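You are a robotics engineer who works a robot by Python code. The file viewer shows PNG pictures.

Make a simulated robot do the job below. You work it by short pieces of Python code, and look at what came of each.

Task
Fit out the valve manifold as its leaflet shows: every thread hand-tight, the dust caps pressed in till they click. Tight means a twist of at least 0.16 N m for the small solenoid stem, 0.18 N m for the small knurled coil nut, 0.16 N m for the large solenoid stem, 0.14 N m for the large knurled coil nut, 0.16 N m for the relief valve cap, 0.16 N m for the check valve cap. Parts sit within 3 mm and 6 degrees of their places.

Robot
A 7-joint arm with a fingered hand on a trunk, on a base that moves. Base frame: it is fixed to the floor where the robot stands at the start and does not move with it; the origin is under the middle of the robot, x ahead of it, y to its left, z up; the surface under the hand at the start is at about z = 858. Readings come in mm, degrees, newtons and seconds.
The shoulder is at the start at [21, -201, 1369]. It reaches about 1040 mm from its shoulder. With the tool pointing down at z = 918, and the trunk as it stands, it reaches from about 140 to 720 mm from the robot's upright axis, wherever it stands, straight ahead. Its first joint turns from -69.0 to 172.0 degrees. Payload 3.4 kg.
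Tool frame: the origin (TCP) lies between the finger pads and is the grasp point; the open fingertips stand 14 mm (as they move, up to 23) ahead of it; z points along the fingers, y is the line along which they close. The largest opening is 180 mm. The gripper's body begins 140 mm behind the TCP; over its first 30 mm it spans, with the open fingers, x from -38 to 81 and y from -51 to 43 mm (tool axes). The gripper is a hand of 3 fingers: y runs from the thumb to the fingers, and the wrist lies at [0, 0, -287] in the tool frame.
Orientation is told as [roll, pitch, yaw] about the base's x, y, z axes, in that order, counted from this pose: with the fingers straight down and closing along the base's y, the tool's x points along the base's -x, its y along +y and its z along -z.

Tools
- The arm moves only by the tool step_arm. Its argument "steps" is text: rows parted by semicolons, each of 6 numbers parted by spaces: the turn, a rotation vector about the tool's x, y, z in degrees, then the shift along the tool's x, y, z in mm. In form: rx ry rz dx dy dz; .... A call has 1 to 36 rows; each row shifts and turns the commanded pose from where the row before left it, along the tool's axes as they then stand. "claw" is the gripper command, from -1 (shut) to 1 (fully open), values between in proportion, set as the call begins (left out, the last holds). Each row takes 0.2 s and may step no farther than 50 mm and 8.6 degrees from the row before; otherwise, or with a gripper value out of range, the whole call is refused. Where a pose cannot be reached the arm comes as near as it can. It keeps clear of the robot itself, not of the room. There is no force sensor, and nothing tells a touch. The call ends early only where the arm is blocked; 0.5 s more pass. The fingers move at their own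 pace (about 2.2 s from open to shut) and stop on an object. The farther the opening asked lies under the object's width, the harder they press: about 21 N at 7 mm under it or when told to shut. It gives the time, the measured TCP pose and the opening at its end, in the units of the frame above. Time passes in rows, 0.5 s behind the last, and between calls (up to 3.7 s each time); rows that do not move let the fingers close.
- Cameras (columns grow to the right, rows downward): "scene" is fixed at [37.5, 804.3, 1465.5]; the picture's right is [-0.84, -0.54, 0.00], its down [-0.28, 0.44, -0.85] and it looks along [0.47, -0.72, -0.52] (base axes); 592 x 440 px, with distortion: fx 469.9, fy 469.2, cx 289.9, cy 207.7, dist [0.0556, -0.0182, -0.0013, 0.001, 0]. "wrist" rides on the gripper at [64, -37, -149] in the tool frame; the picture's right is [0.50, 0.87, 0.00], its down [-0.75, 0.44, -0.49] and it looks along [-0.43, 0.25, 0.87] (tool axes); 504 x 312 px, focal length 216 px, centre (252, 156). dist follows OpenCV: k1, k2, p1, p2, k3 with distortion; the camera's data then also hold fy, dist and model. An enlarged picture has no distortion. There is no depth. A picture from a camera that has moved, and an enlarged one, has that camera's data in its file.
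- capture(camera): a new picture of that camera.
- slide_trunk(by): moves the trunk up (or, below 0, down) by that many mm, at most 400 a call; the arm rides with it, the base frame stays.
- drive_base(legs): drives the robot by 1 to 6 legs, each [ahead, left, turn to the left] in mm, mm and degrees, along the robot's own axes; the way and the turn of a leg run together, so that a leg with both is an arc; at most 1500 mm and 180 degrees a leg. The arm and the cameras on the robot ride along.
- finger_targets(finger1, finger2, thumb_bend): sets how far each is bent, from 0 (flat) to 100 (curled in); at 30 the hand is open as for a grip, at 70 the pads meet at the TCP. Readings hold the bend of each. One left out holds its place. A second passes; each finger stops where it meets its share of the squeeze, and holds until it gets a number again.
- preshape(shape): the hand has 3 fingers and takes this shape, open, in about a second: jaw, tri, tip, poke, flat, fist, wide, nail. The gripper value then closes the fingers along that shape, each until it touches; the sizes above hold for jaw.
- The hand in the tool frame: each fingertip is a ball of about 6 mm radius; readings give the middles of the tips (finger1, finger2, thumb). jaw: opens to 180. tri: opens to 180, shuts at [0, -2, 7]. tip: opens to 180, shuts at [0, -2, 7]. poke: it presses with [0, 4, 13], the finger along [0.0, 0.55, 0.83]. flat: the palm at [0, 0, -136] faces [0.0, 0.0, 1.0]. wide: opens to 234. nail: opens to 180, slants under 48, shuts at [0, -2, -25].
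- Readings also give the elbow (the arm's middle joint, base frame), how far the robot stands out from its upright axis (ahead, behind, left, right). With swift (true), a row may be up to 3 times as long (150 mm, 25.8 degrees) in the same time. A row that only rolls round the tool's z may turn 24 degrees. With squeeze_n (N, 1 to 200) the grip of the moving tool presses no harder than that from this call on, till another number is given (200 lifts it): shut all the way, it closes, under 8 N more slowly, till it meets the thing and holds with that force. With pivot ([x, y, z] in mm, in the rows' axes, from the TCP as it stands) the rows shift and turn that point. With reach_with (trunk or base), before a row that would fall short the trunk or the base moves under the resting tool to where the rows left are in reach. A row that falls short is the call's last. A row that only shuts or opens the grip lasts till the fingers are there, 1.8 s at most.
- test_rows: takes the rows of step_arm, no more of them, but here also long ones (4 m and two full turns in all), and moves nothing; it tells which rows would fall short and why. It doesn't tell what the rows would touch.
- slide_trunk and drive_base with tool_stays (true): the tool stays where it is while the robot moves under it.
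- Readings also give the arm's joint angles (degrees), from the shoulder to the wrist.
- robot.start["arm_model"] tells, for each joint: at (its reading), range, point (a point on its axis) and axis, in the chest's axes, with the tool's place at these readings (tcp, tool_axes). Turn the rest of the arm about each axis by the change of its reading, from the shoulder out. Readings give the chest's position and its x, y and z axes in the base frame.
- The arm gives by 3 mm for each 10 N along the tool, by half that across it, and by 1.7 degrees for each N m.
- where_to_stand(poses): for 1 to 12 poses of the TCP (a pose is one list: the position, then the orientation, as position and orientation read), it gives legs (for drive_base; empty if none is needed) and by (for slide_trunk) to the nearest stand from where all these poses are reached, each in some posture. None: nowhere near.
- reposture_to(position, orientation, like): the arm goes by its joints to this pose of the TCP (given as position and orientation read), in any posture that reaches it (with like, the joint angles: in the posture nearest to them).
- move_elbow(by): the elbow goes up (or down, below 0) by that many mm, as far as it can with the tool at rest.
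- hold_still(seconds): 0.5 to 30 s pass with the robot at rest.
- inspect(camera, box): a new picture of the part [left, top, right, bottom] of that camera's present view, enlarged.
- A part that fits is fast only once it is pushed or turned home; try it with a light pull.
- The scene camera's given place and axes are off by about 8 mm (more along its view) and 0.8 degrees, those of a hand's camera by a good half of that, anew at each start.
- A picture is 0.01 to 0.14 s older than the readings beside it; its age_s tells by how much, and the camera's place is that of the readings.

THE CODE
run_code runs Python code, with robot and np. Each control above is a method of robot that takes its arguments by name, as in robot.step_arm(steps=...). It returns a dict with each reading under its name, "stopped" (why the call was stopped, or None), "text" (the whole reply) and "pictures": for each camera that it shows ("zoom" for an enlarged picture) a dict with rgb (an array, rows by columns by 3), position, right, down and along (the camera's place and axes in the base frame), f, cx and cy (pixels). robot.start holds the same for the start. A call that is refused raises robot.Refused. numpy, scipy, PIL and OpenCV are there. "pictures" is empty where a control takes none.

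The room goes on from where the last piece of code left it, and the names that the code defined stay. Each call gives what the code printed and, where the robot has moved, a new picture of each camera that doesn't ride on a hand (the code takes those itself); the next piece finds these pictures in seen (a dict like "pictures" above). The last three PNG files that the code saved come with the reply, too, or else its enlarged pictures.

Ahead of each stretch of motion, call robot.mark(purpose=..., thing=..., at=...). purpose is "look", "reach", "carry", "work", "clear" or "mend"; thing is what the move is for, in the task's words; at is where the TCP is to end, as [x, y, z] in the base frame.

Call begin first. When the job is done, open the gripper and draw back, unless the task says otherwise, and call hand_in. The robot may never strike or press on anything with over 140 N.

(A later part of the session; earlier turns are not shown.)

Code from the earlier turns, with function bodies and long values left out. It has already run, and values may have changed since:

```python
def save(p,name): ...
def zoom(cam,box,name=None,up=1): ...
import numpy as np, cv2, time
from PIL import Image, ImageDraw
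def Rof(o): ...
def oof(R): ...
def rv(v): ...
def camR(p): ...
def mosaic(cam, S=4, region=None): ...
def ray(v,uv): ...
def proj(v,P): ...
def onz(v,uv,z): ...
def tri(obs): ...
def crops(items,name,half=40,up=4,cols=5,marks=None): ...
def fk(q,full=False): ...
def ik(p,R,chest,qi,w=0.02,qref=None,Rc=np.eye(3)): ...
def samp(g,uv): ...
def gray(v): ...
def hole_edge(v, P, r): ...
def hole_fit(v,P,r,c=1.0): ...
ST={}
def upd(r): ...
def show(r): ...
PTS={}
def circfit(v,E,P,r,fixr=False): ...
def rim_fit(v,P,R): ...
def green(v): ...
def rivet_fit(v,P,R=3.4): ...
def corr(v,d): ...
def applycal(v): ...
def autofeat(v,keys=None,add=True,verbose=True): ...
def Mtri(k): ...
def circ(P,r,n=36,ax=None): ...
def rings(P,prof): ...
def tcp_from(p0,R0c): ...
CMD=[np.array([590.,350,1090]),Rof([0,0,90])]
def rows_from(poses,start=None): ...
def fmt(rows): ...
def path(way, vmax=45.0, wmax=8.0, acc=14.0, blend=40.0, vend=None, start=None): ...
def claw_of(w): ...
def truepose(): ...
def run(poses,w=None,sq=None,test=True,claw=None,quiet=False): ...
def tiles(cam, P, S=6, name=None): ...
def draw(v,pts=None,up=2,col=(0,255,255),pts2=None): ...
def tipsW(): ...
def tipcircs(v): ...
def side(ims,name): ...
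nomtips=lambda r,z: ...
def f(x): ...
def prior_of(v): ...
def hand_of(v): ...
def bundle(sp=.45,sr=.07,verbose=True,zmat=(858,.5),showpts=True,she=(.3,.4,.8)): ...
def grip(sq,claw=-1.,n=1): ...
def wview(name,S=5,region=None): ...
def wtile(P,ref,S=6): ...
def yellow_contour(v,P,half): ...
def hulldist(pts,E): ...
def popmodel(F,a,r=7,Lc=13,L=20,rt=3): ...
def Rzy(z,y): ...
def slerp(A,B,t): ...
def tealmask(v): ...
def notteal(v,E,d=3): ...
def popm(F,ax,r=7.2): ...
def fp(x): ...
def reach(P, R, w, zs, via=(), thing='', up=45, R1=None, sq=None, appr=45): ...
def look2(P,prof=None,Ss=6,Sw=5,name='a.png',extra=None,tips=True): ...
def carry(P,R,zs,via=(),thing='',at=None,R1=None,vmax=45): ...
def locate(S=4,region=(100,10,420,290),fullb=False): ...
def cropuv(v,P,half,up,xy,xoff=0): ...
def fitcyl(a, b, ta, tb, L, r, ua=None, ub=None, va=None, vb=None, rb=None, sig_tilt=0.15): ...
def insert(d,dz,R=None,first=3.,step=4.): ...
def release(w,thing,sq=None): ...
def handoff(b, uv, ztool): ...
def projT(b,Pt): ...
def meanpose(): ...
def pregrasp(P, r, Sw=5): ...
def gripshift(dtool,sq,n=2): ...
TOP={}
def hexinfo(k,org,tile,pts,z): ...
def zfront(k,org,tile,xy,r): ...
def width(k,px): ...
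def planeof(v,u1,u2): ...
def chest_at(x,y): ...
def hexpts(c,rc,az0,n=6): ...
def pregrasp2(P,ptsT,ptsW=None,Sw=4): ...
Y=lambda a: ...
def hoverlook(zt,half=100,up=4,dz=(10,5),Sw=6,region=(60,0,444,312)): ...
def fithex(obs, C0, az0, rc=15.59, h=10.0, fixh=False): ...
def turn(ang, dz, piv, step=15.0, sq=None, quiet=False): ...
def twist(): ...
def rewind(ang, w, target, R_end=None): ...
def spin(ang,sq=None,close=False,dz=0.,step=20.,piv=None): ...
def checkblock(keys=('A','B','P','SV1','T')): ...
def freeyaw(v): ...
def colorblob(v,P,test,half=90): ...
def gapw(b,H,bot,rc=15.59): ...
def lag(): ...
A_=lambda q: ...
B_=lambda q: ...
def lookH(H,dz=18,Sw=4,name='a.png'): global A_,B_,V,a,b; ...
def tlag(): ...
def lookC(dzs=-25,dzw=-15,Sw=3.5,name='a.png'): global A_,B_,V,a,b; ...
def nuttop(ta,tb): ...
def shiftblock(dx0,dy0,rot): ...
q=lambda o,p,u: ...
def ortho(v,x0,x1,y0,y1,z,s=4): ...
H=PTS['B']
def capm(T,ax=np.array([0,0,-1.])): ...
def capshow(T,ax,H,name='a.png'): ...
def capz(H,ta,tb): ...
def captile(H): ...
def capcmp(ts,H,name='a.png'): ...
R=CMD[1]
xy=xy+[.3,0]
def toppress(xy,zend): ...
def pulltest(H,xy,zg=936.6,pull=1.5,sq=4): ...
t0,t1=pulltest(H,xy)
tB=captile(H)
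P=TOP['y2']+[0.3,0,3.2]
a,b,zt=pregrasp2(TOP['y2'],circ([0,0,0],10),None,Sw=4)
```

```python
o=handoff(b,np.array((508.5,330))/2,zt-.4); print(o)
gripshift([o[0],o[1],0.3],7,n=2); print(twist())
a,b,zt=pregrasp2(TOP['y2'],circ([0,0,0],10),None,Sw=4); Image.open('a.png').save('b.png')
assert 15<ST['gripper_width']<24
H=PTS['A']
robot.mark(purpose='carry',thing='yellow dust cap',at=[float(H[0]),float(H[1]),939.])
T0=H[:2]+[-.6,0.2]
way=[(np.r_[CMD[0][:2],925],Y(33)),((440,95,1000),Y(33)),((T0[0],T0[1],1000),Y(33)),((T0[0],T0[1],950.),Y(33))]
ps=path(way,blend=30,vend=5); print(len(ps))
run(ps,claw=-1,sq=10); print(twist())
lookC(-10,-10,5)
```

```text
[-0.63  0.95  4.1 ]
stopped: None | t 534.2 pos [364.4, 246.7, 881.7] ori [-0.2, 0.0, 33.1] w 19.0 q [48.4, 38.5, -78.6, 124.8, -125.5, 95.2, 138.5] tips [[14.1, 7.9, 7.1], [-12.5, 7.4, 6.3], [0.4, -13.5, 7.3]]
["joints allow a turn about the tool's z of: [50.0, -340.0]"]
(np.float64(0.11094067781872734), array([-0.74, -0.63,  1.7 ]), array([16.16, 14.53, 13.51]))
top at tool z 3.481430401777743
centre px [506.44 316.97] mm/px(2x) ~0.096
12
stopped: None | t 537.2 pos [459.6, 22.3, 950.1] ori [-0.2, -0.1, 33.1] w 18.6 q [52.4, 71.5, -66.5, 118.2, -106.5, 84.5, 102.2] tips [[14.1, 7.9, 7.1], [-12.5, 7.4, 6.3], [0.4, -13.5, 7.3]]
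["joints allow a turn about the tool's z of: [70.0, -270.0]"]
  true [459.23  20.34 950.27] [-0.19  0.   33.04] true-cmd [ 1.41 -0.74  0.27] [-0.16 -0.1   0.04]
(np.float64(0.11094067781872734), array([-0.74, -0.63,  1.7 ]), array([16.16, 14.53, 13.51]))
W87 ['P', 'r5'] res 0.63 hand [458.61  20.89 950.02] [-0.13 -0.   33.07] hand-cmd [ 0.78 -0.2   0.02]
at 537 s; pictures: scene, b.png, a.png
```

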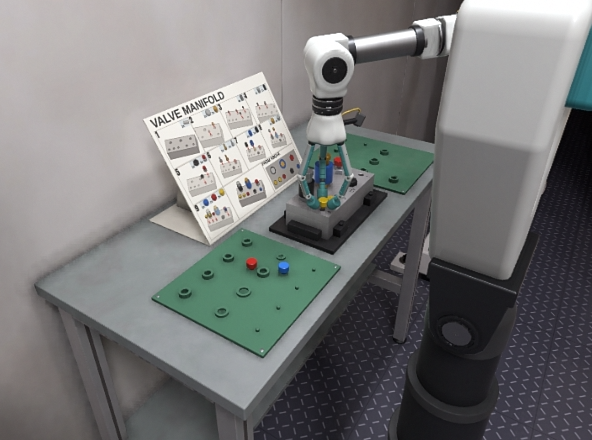

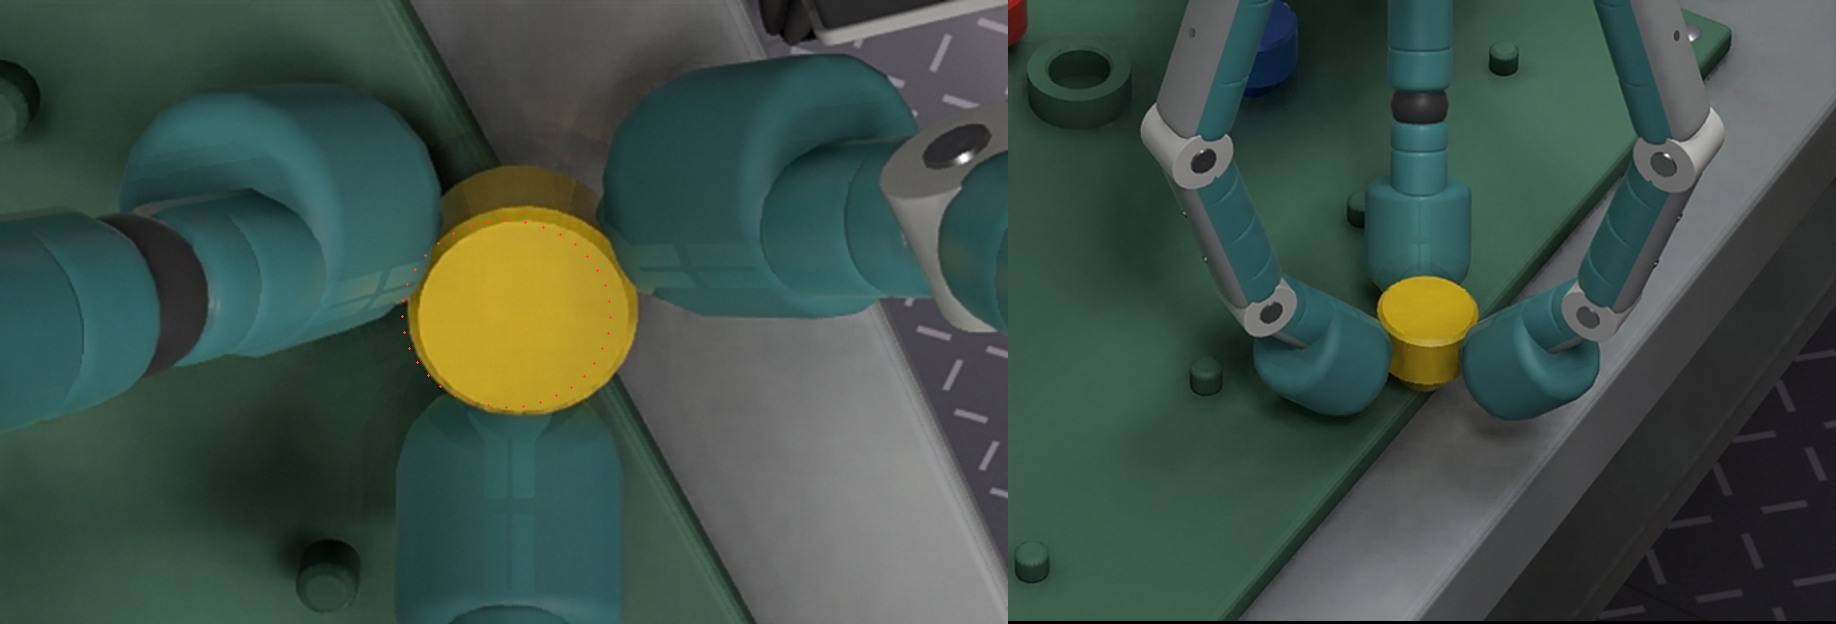

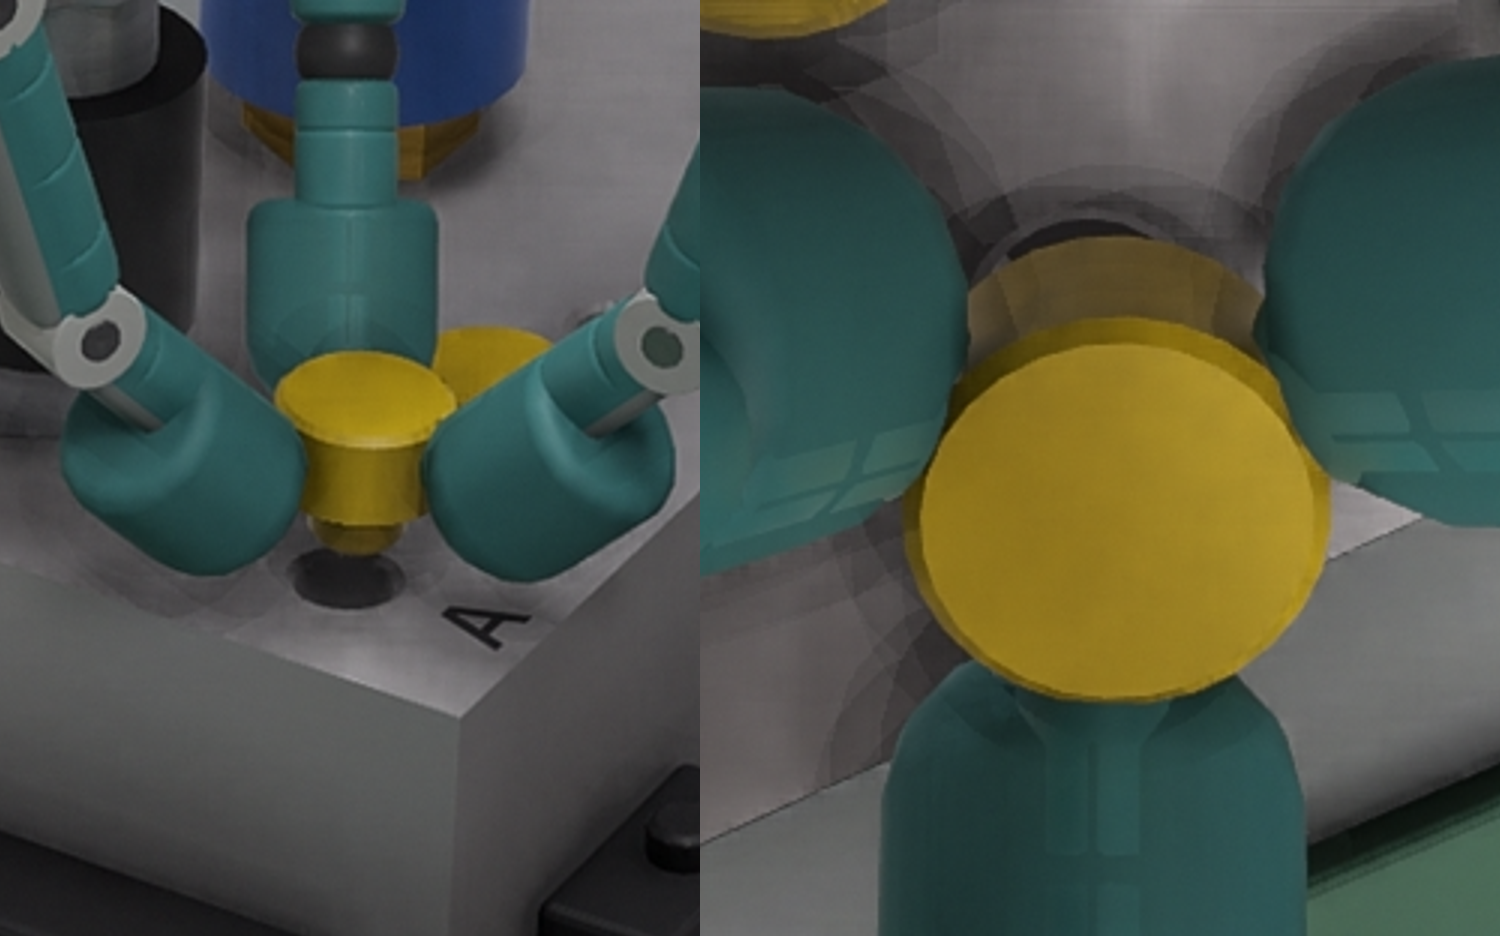

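```python
T,ax=fitcyl(a,b,A_((365,394)),B_((1118,526.5)),12,11,ua=A_((360,0))[0],va=A_((0,525))[1],ub=B_((1119,0))[0],vb=B_((0,236))[1],sig_tilt=.06)
tip=T+ax*19.5; d=H-(tip*.7+T*.3); print('d',H-tip,H-T,'tool',ST['true'][1].T@(T-ST['true'][0]))
assert np.linalg.norm(d[:2])<2.5
hb=ST['true'][0]-CMD[0]
insert(d[:2],T[2]-(H[2]+13.6)+.8,first=4.,step=4.); print(twist())
t0=captile(H); capcmp([(t0,'set in')],H)
```

```text
top [456.78  21.06 948.59] bottom [456.77  21.22 936.59] tilt 0.8 [-0.    0.01 -1.  ] res 0.05
d [ 1.66 -0.45 -7.23] [  1.64  -0.18 -26.73] tool [1.43 1.14 1.42]
stopped: None | t 538.6 pos [460.8, 19.7, 938.1] ori [-0.2, -0.1, 33.1] w 18.6 q [51.3, 71.2, -67.1, 117.3, -107.5, 83.1, 101.8] tips [[14.1, 7.9, 7.1], [-12.5, 7.4, 6.3], [0.4, -13.5, 7.3]]
["joints allow a turn about the tool's z of: [70.0, -270.0]"]
  true [460.32  19.91 937.14] [-0.2   0.03 33.1 ] true-cmd [ 0.84 -0.8   1.06] [-0.19 -0.09  0.1 ]
(np.float64(0.11094067781872734), array([-0.74, -0.63,  1.7 ]), array([16.16, 14.53, 13.51]))
at 539 s; pictures: scene, a.png
```

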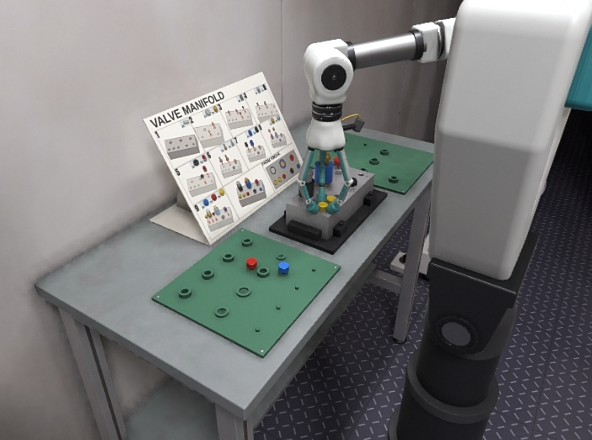

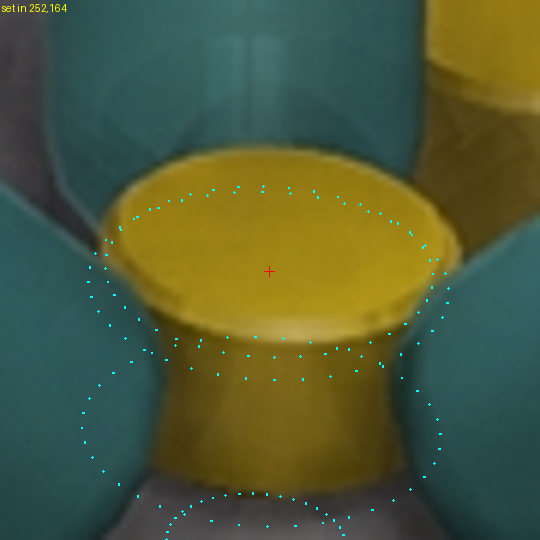

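```python
xy=H[:2]-[.8,-.4]; R=CMD[1]
robot.mark(purpose='work',thing='yellow dust cap',at=[float(H[0]),float(H[1]),947.])
c0=CMD[0].copy()
run([(c0,R),(np.r_[xy,942],R),(np.r_[xy,950],R),(np.r_[xy,953.5],R)],w=29,quiet=True)
t0=captile(H)
toppress(xy,937.5)
t1=captile(H)
capcmp([(t0,'resting'),(t1,'pressed')],H); draw(t1,None,2).save('b.png')
```

```text
stopped: None | t 543.1 pos [457.3, 21.9, 950.0] ori [-0.2, 0.0, 33.1] w 0.0 q [51.7, 71.3, -66.2, 117.8, -106.7, 84.1, 101.8] tips [[4.4, 1.6, 7.4], [-4.2, 2.7, 6.4], [-0.4, -3.9, 5.5]]
["joints allow a turn about the tool's z of: [70.0, -270.0]"]
  true [457.37  21.7  947.69] [-0.18 -0.01 33.1 ] true-cmd [-0.25  0.42 10.19] [-0.15 -0.1   0.1 ]
[[4.4, 1.6, 7.4], [-4.2, 2.7, 6.4], [-0.4, -3.9, 5.5]]
at 543 s; pictures: scene, a.png, b.png
```

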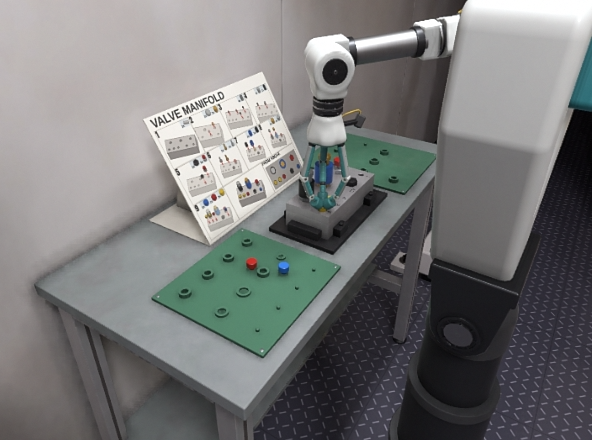

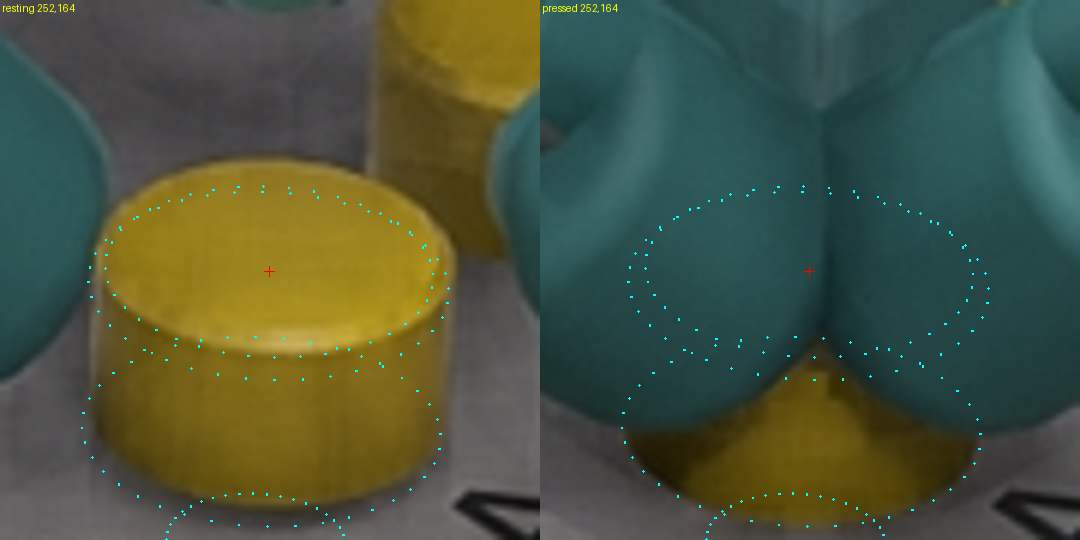

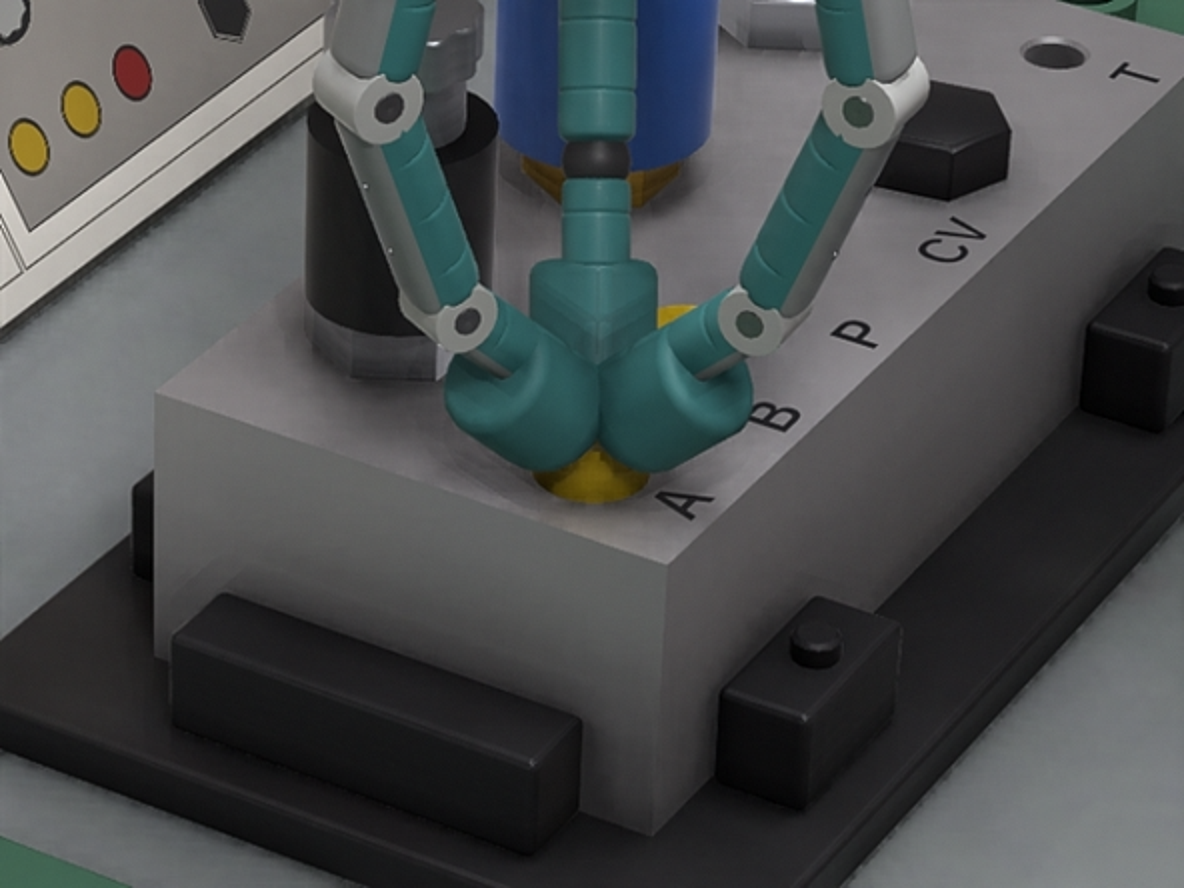

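```python
xy=xy+[.5,0]
t0,t1=pulltest(H,xy)
```

```text
stopped: None | t 548.4 pos [459.4, 21.3, 937.9] ori [-0.3, 0.1, 33.1] w 20.4 q [50.8, 71.1, -66.5, 117.6, -107.7, 83.4, 102.1] tips [[12.4, 7.8, 7.1], [-13.4, 7.2, 8.0], [0.0, -15.3, 7.1]]
["joints allow a turn about the tool's z of: [70.0, -270.0]"]
  true [458.76  21.17 937.28] [-0.24  0.06 33.05] true-cmd [ 0.64 -0.11 -0.82] [-0.23 -0.08  0.05]
hand z 937.6109500765472 937.59144276273
at 548 s; pictures: scene, a.png
```

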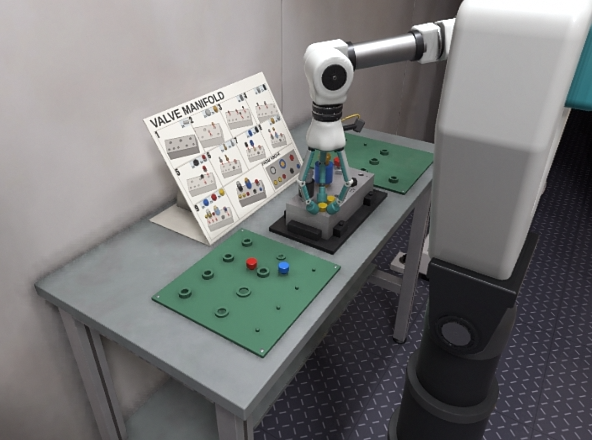

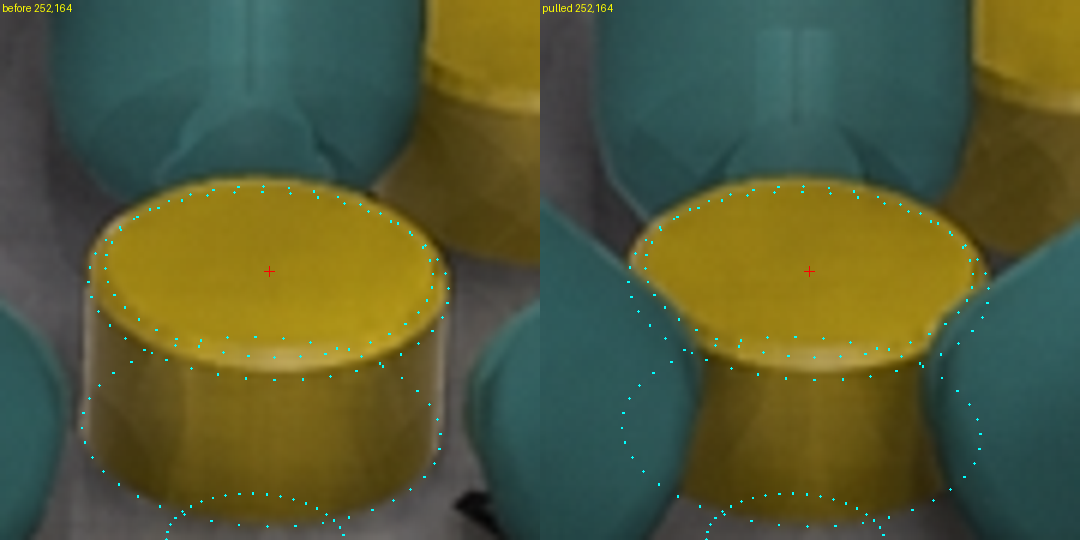

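```python
release(32,'yellow dust cap')
P=TOP['red']+[-0.3,0,3.0]
robot.mark(purpose='reach',thing='red dust cap',at=[float(x) for x in P])
run(path([(np.r_[CMD[0][:2],1005],Y(33)),((480,110,1000),Y(65)),(np.r_[P[:2],925],Y(107)),(P,Y(107))],blend=25,vend=5),w=32)
a,b,zt=pregrasp2(TOP['red'],circ([0,0,0],10),None,Sw=4)
t=tiles('scene',PTS['B'],6); draw(t,None,2).save('b.png')
```

```text
stopped: None | t 549.7 pos [458.2, 22.6, 939.8] ori [-0.3, 0.2, 33.1] w 31.3 q [50.9, 71.1, -66.4, 117.7, -107.6, 83.6, 102.2] tips [[19.0, 10.2, 7.0], [-19.3, 11.9, 7.6], [0.2, -21.9, 6.4]]
["joints allow a turn about the tool's z of: [70.0, -270.0]"]
stopped: None | t 553.2 pos [513.2, 209.3, 883.2] ori [-0.1, -0.1, 106.9] w 31.7 q [58.1, 40.4, -77.6, 104.2, -115.8, 87.1, 45.1] tips [[19.0, 10.2, 7.0], [-19.3, 11.9, 7.6], [0.2, -21.9, 6.4]]
["joints allow a turn about the tool's z of: [150.0, -220.0]"]
  true [512.85 210.21 883.21] [ -0.16  -0.1  106.83] true-cmd [0.08 1.06 2.84] [ 0.14 -0.12 -0.17]
top at tool z 5.835021206163788
centre px [497.73 320.57] mm/px(2x) ~0.096
at 553 s; pictures: scene, a.png, b.png
```

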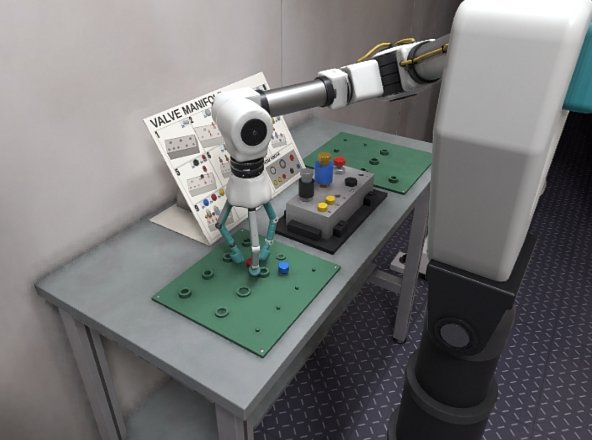

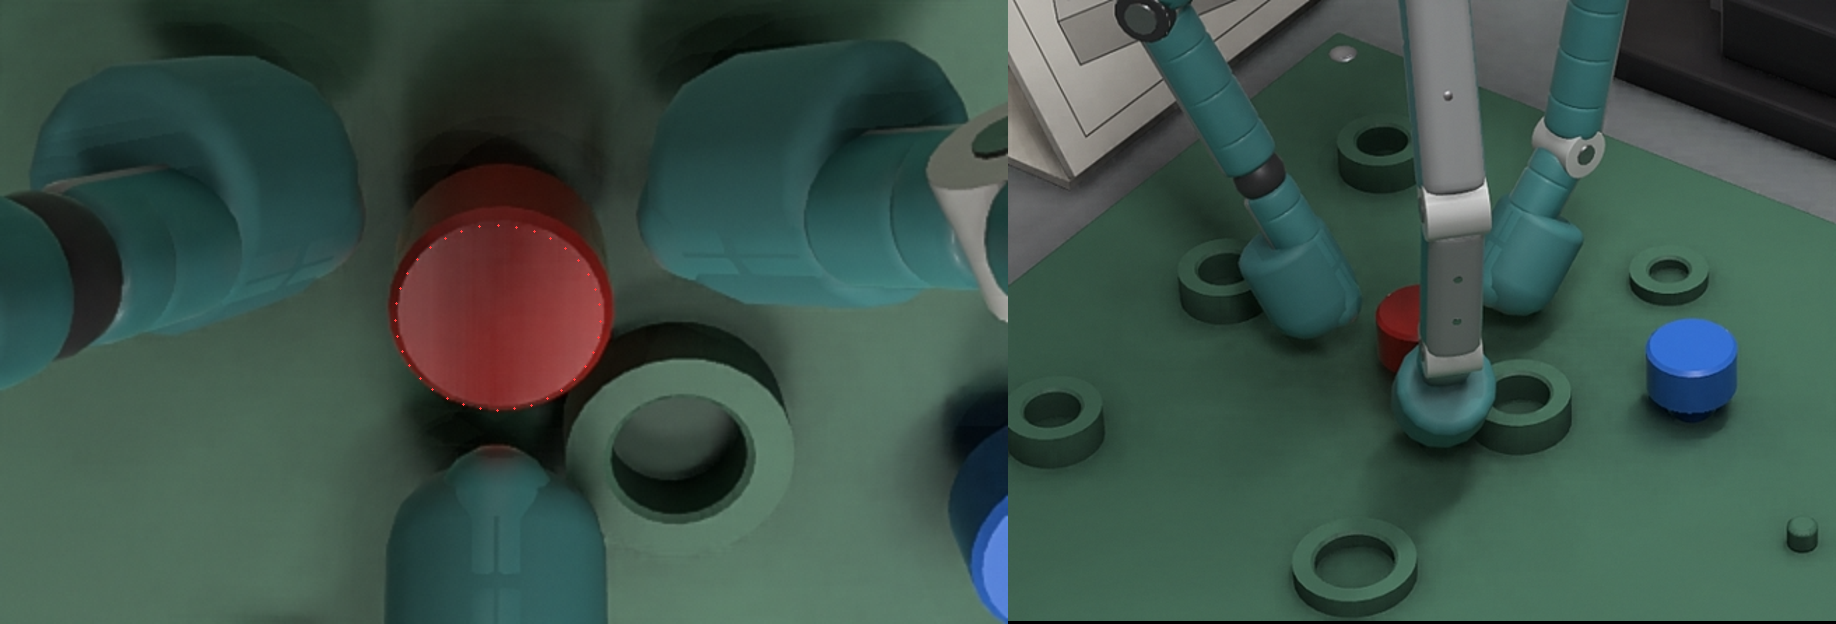

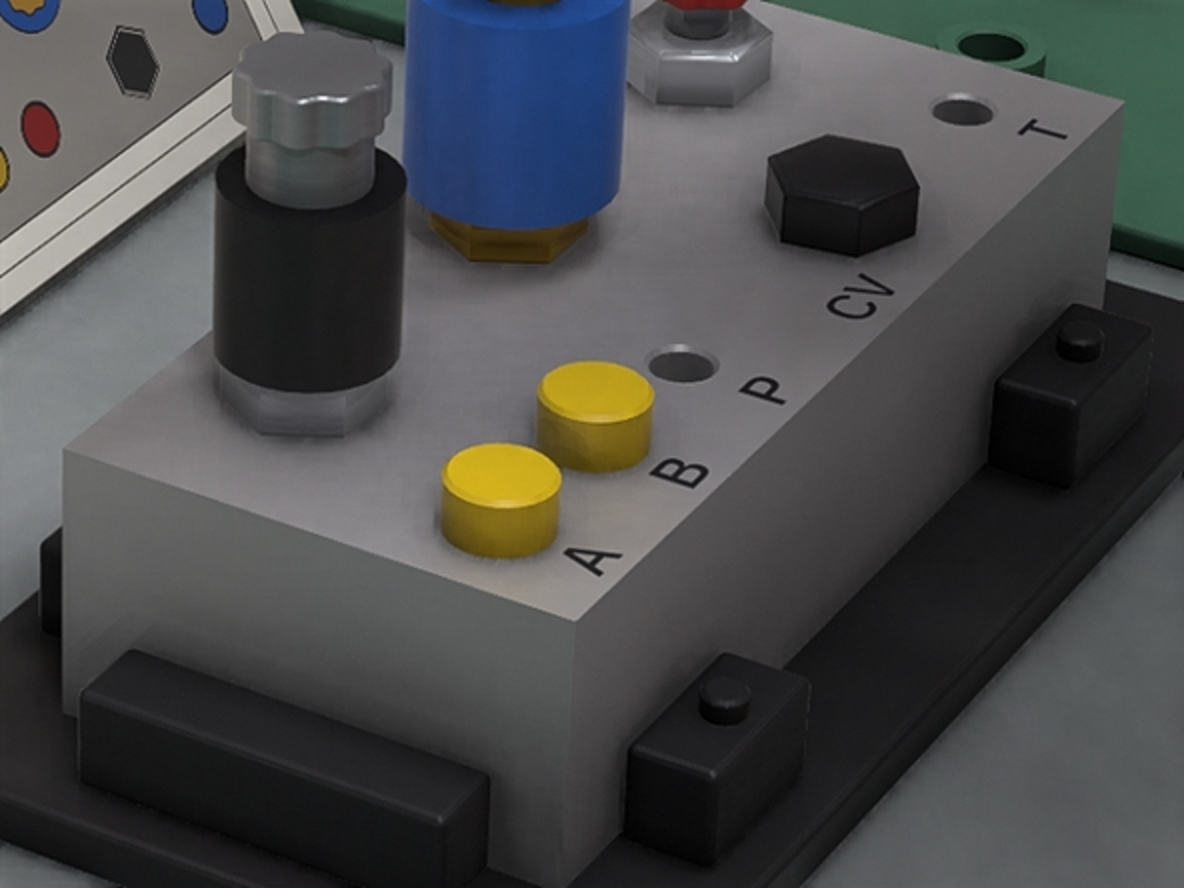

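```python
CMD[0]=CMD[0]+[0,0,2.4]
o=handoff(b,np.array((501,318.5))/2,zt); print(o)
run([(CMD[0]+CMD[1]@np.r_[o[:2],2.0],CMD[1])],quiet=True)
grip(7,n=2); print(twist())
a,b,zt=pregrasp2(TOP['red'],circ([0,0,0],10),None,Sw=4); Image.open('a.png').save('b.png')
assert 15<ST['gripper_width']<24
H=PTS['P']
robot.mark(purpose='carry',thing='red dust cap',at=[float(H[0]),float(H[1]),939.])
T0=H[:2]+[-.6,0.]
way=[(np.r_[CMD[0][:2],925],Y(107)),((468,70,1018),Y(107)),((T0[0],T0[1],1018),Y(107)),((T0[0],T0[1],950.5),Y(107))]
ps=path(way,blend=22,vend=5); print(len(ps))
run(ps,claw=-1,sq=10); print(twist())
lookC(-10,-10,5)
```

```text
[0.35 0.16 5.84]
stopped: None | t 554.9 pos [512.2, 208.9, 881.3] ori [-0.2, -0.1, 106.8] w 20.0 q [57.9, 40.4, -77.7, 104.1, -116.0, 86.8, 45.0] tips [[12.3, 6.6, 7.2], [-13.1, 6.1, 6.2], [0.3, -16.6, 7.6]]
["joints allow a turn about the tool's z of: [150.0, -220.0]"]
  bend [67.0, 67.0, 65.0] true [511.96 208.81 880.77]
(np.float64(1.4279072407240012), array([-1.78,  5.03,  1.04]), array([13.96, 14.45, 16.6 ]))
top at tool z 3.666660374964408
centre px [514.45 316.11] mm/px(2x) ~0.096
13
stopped: None | t 558.0 pos [460.0, -51.1, 949.5] ori [-0.1, -0.1, 106.8] w 20.0 q [55.1, 80.7, -71.0, 114.1, -101.8, 78.0, 17.0] tips [[12.3, 6.6, 7.2], [-11.9, 6.9, 6.9], [-0.1, -15.8, 6.9]]
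["joints allow a turn about the tool's z of: [150.0, -180.0]"]
  true [457.97 -50.77 950.47] [ -0.15  -0.06 106.82] true-cmd [-0.81  0.33 -0.03] [ 0.11 -0.13 -0.18]
(np.float64(-0.7505992867971921), array([-1.78, -0.11, -0.36]), array([13.96, 13.76, 15.8 ]))
W88 ['T', 'r6'] res 0.74 hand [458.6  -50.77 950.57] [ -0.07  -0.08 106.85] hand-cmd [-0.18  0.33  0.07]
at 558 s; pictures: scene, b.png, a.png
```

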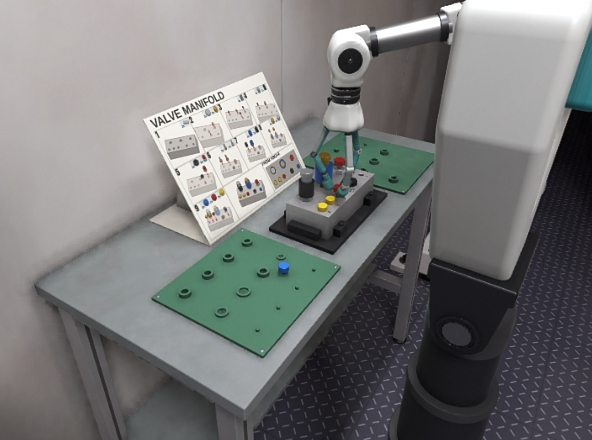

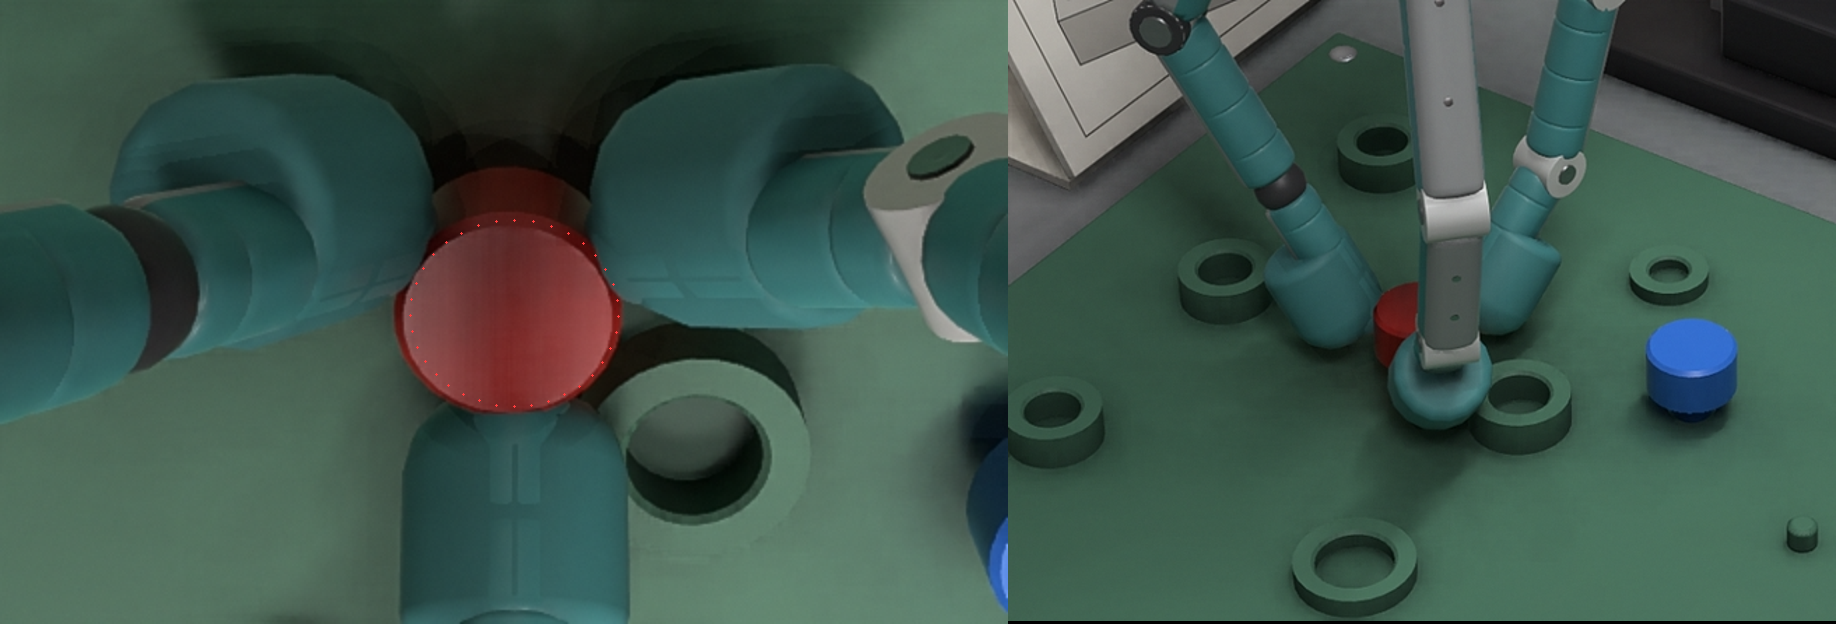

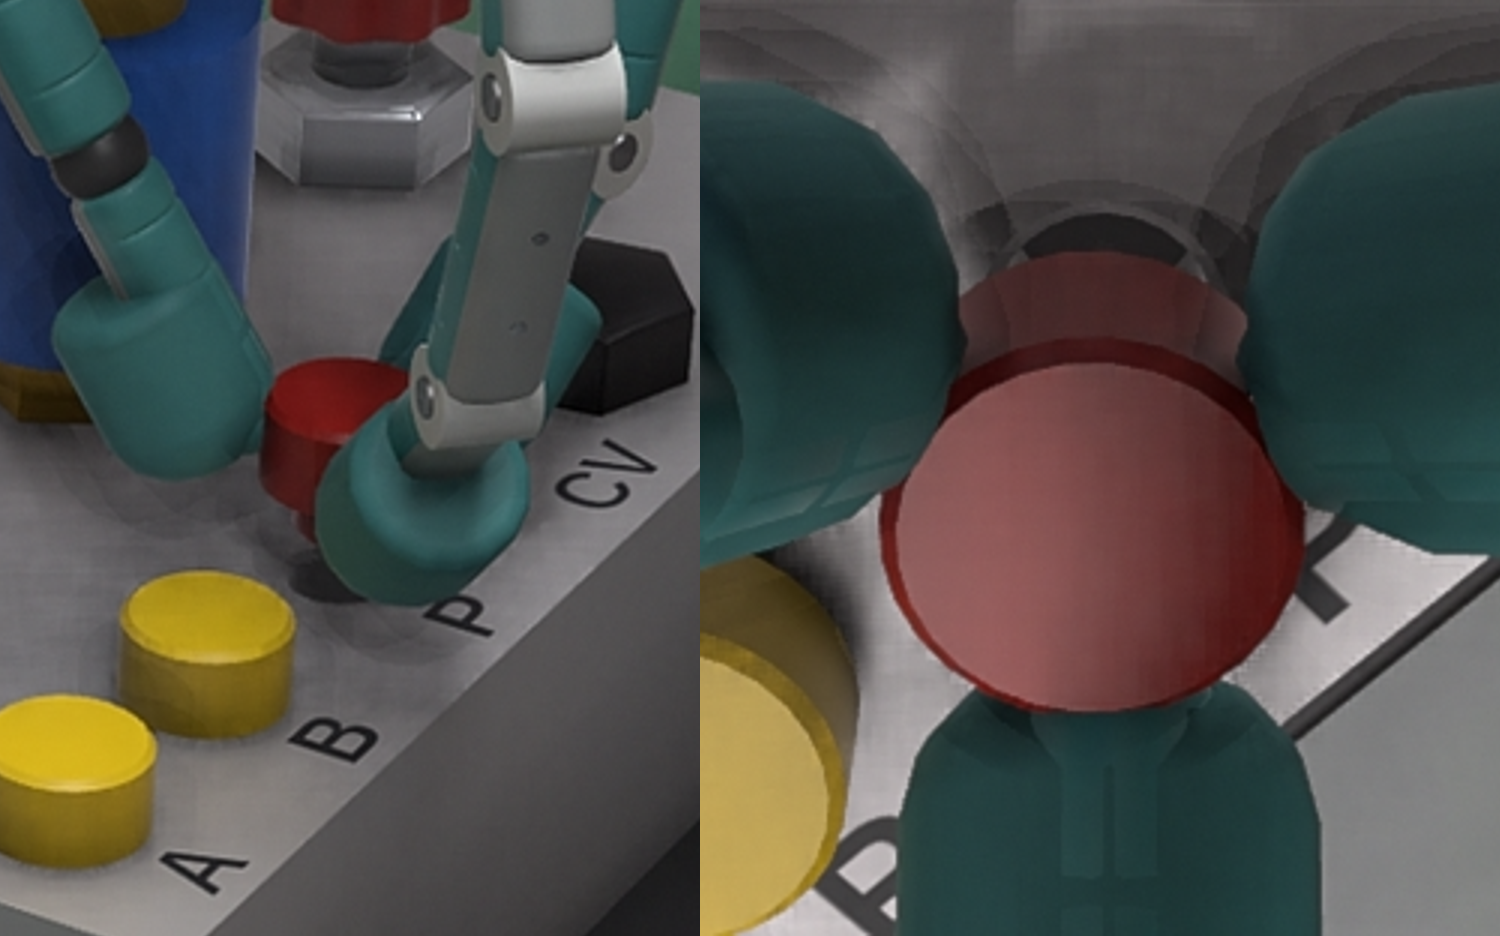

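```python
T,ax=fitcyl(a,b,A_((349,398.5)),B_((1092,542.5)),12,11,ub=B_((1097,0))[0],vb=B_((0,251))[1],sig_tilt=.06)
tip=T+ax*19.5; d=H-(tip*.7+T*.3); print('d',H-tip,H-T,'tool',ST['true'][1].T@(T-ST['true'][0]))
capshow(T,ax,H,'b.png')
assert np.linalg.norm(d[:2])<2.
insert(d[:2],T[2]-(H[2]+13.6)+.6,first=4.,step=4.); print(twist())
t0=captile(H); capcmp([(t0,'set in')],H)
```

```text
top [458.97 -50.14 948.25] bottom [458.98 -50.22 936.25] tilt 0.4 [ 0.   -0.01 -1.  ] res 0.07
d [ 0.39 -0.83 -6.88] [  0.42  -0.96 -26.38] tool [-0.5  -0.53  2.33]
stopped: None | t 559.3 pos [459.5, -51.3, 937.3] ori [-0.1, -0.1, 106.9] w 20.2 q [54.0, 80.2, -71.6, 113.3, -102.8, 76.5, 17.0] tips [[12.3, 6.6, 7.2], [-11.9, 6.9, 6.9], [-0.1, -15.8, 6.9]]
["joints allow a turn about the tool's z of: [150.0, -180.0]"]
  true [458.32 -52.4  936.88] [ -0.19  -0.   106.82] true-cmd [-0.86 -0.43 -0.25] [ 0.06 -0.19 -0.18]
(np.float64(-0.7505992867971921), array([-1.78, -0.11, -0.36]), array([13.96, 13.76, 15.8 ]))
at 559 s; pictures: scene, b.png, a.png
```

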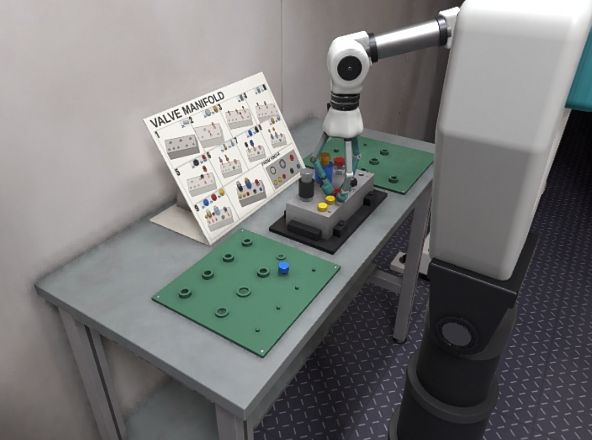

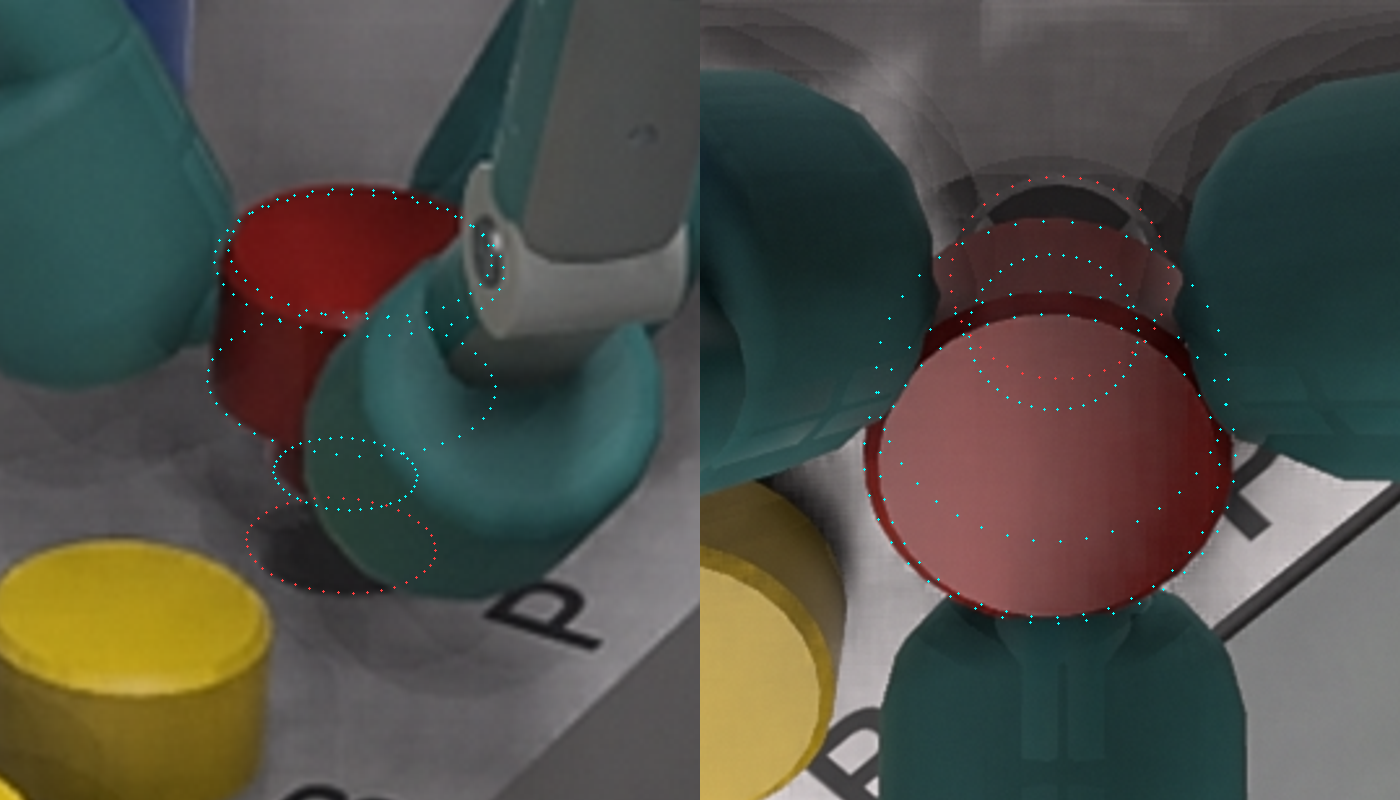

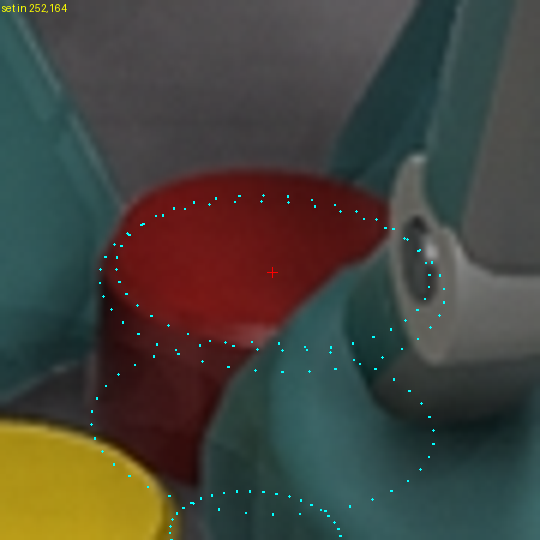

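```python
xy=H[:2]+[.2,-.1]; R=CMD[1]
robot.mark(purpose='work',thing='red dust cap',at=[float(H[0]),float(H[1]),947.])
c0=CMD[0].copy()
run([(c0,R),(np.r_[xy,942],R),(np.r_[xy,950],R),(np.r_[xy,954.5],R)],w=29,quiet=True)
t0=captile(H)
def toppress(xy,zend):
    R=CMD[1]; zs=[954.5,954.5,951]+list(np.linspace(948,zend,4))+[zend]
    run([(np.r_[xy,z],R) for z in zs],claw=-1,sq=14); print(ST['fingertips'])
toppress(xy,938.)
t1=captile(H)
capcmp([(t0,'resting'),(t1,'pressed')],H,'b.png')
assert 945<ST['true'][0][2]<950
def pulltest(H,xy,zg=937.3,pull=1.5,sq=4):
    R=CMD[1]
    run([(np.r_[xy,z],R) for z in (943,948,951.5)],quiet=True)
    run([(np.r_[xy,z],R) for z in (952,950,945,940,zg)],w=29,quiet=True)
    t0=captile(H); z0=(ST['position'][2]+truepose()[0][2])/2
    run([(np.r_[xy,z],R) for z in (zg,zg,zg,zg+pull*.5,zg+pull,zg+pull)],claw=-1,sq=sq); z1=(ST['position'][2]+ST['true'][0][2])/2
    t1=captile(H); print('hand z',z0,z1); capcmp([(t0,'before'),(t1,'pulled')],H); return t0,t1
t0,t1=pulltest(H,xy)
```

```text
stopped: None | t 564.0 pos [460.7, -51.2, 948.4] ori [-0.3, 0.0, 106.8] w 0.2 q [54.3, 80.3, -70.6, 113.4, -102.2, 77.5, 16.8] tips [[3.7, 2.3, 6.4], [-3.7, 2.9, 4.9], [-0.7, -4.2, 5.8]]
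["joints allow a turn about the tool's z of: [150.0, -180.0]"]
  true [458.51 -50.32 947.5 ] [ -0.27   0.03 106.72] true-cmd [-1.07  0.88  9.5 ] [ 0.05 -0.27 -0.28]
[[3.7, 2.3, 6.4], [-3.7, 2.9, 4.9], [-0.7, -4.2, 5.8]]
stopped: None | t 568.7 pos [458.9, -50.3, 938.2] ori [-0.1, -0.1, 106.8] w 17.9 q [53.3, 80.0, -70.8, 113.2, -102.8, 76.6, 16.9] tips [[14.2, 7.7, 6.7], [-12.9, 6.8, 7.7], [0.4, -15.7, 7.4]]
["joints allow a turn about the tool's z of: [150.0, -180.0]"]
  true [459.08 -51.41 937.79] [ -0.21  -0.11 106.82] true-cmd [-0.5  -0.21 -1.01] [ 0.17 -0.17 -0.18]
hand z 937.6795494398584 937.9931510870722
at 569 s; pictures: scene, b.png, a.png
```

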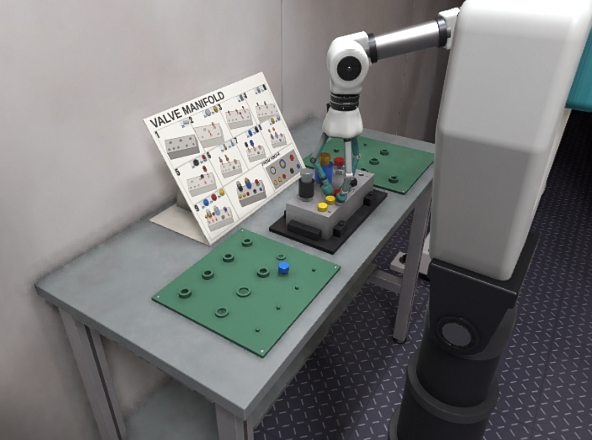

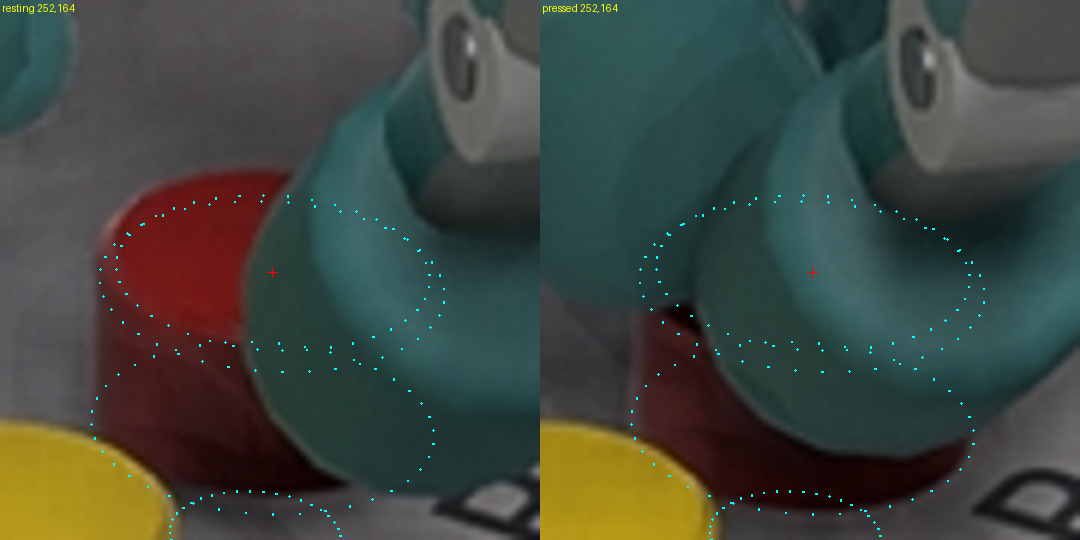

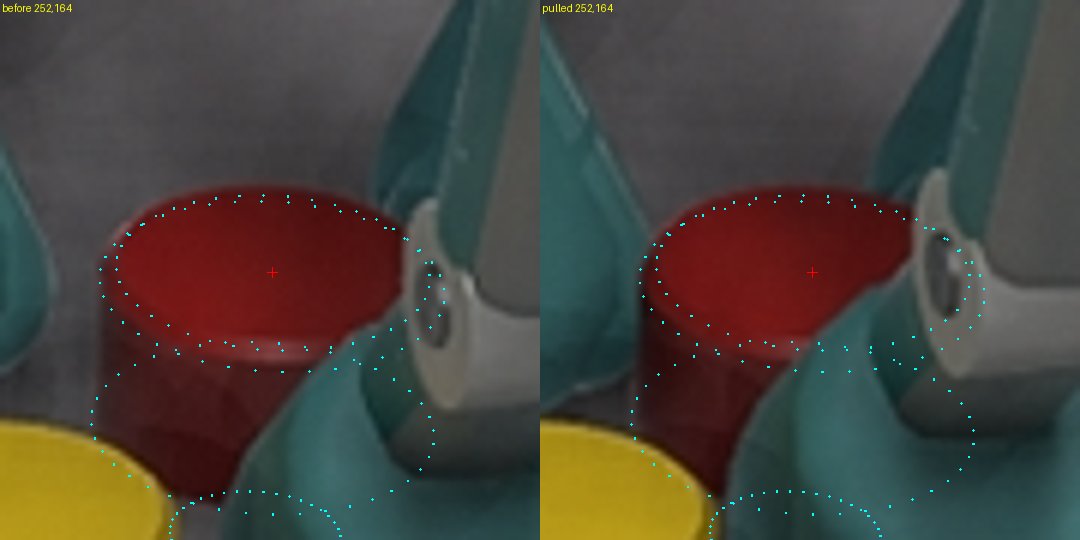

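```python
release(32,'red dust cap')
P=TOP['blue']+[0.3,-.3,3.2]
robot.mark(purpose='reach',thing='blue dust cap',at=[float(x) for x in P])
run(path([(np.r_[CMD[0][:2],1022],Y(107)),((450,65,1018),Y(78)),(np.r_[P[:2],925],Y(30)),(P,Y(30))],blend=22,vend=5),w=32)
a,b,zt=pregrasp2(TOP['blue'],circ([0,0,0],10),None,Sw=4)
```

```text
stopped: None | t 569.9 pos [458.9, -51.2, 936.7] ori [-0.2, -0.1, 106.8] w 31.0 q [53.3, 80.0, -70.7, 113.2, -102.8, 76.7, 17.0] tips [[20.3, 10.9, 7.8], [-20.0, 11.2, 6.4], [-0.2, -22.9, 7.9]]
["joints allow a turn about the tool's z of: [150.0, -180.0]"]
stopped: None | t 573.6 pos [451.3, 185.0, 880.6] ori [0.0, -0.1, 30.0] w 30.8 q [52.2, 46.8, -75.1, 115.4, -118.9, 88.5, 125.7] tips [[20.3, 10.9, 7.8], [-19.4, 10.8, 7.3], [-0.2, -22.9, 7.9]]
["joints allow a turn about the tool's z of: [50.0, -310.0]"]
  true [452.04 183.85 880.34] [-0.05 -0.06 29.98] true-cmd [ 0.57  0.24 -0.19] [-0.01 -0.08 -0.02]
top at tool z 3.1443180381988896
centre px [496.03 315.34] mm/px(2x) ~0.096
at 574 s; pictures: scene, a.png
```

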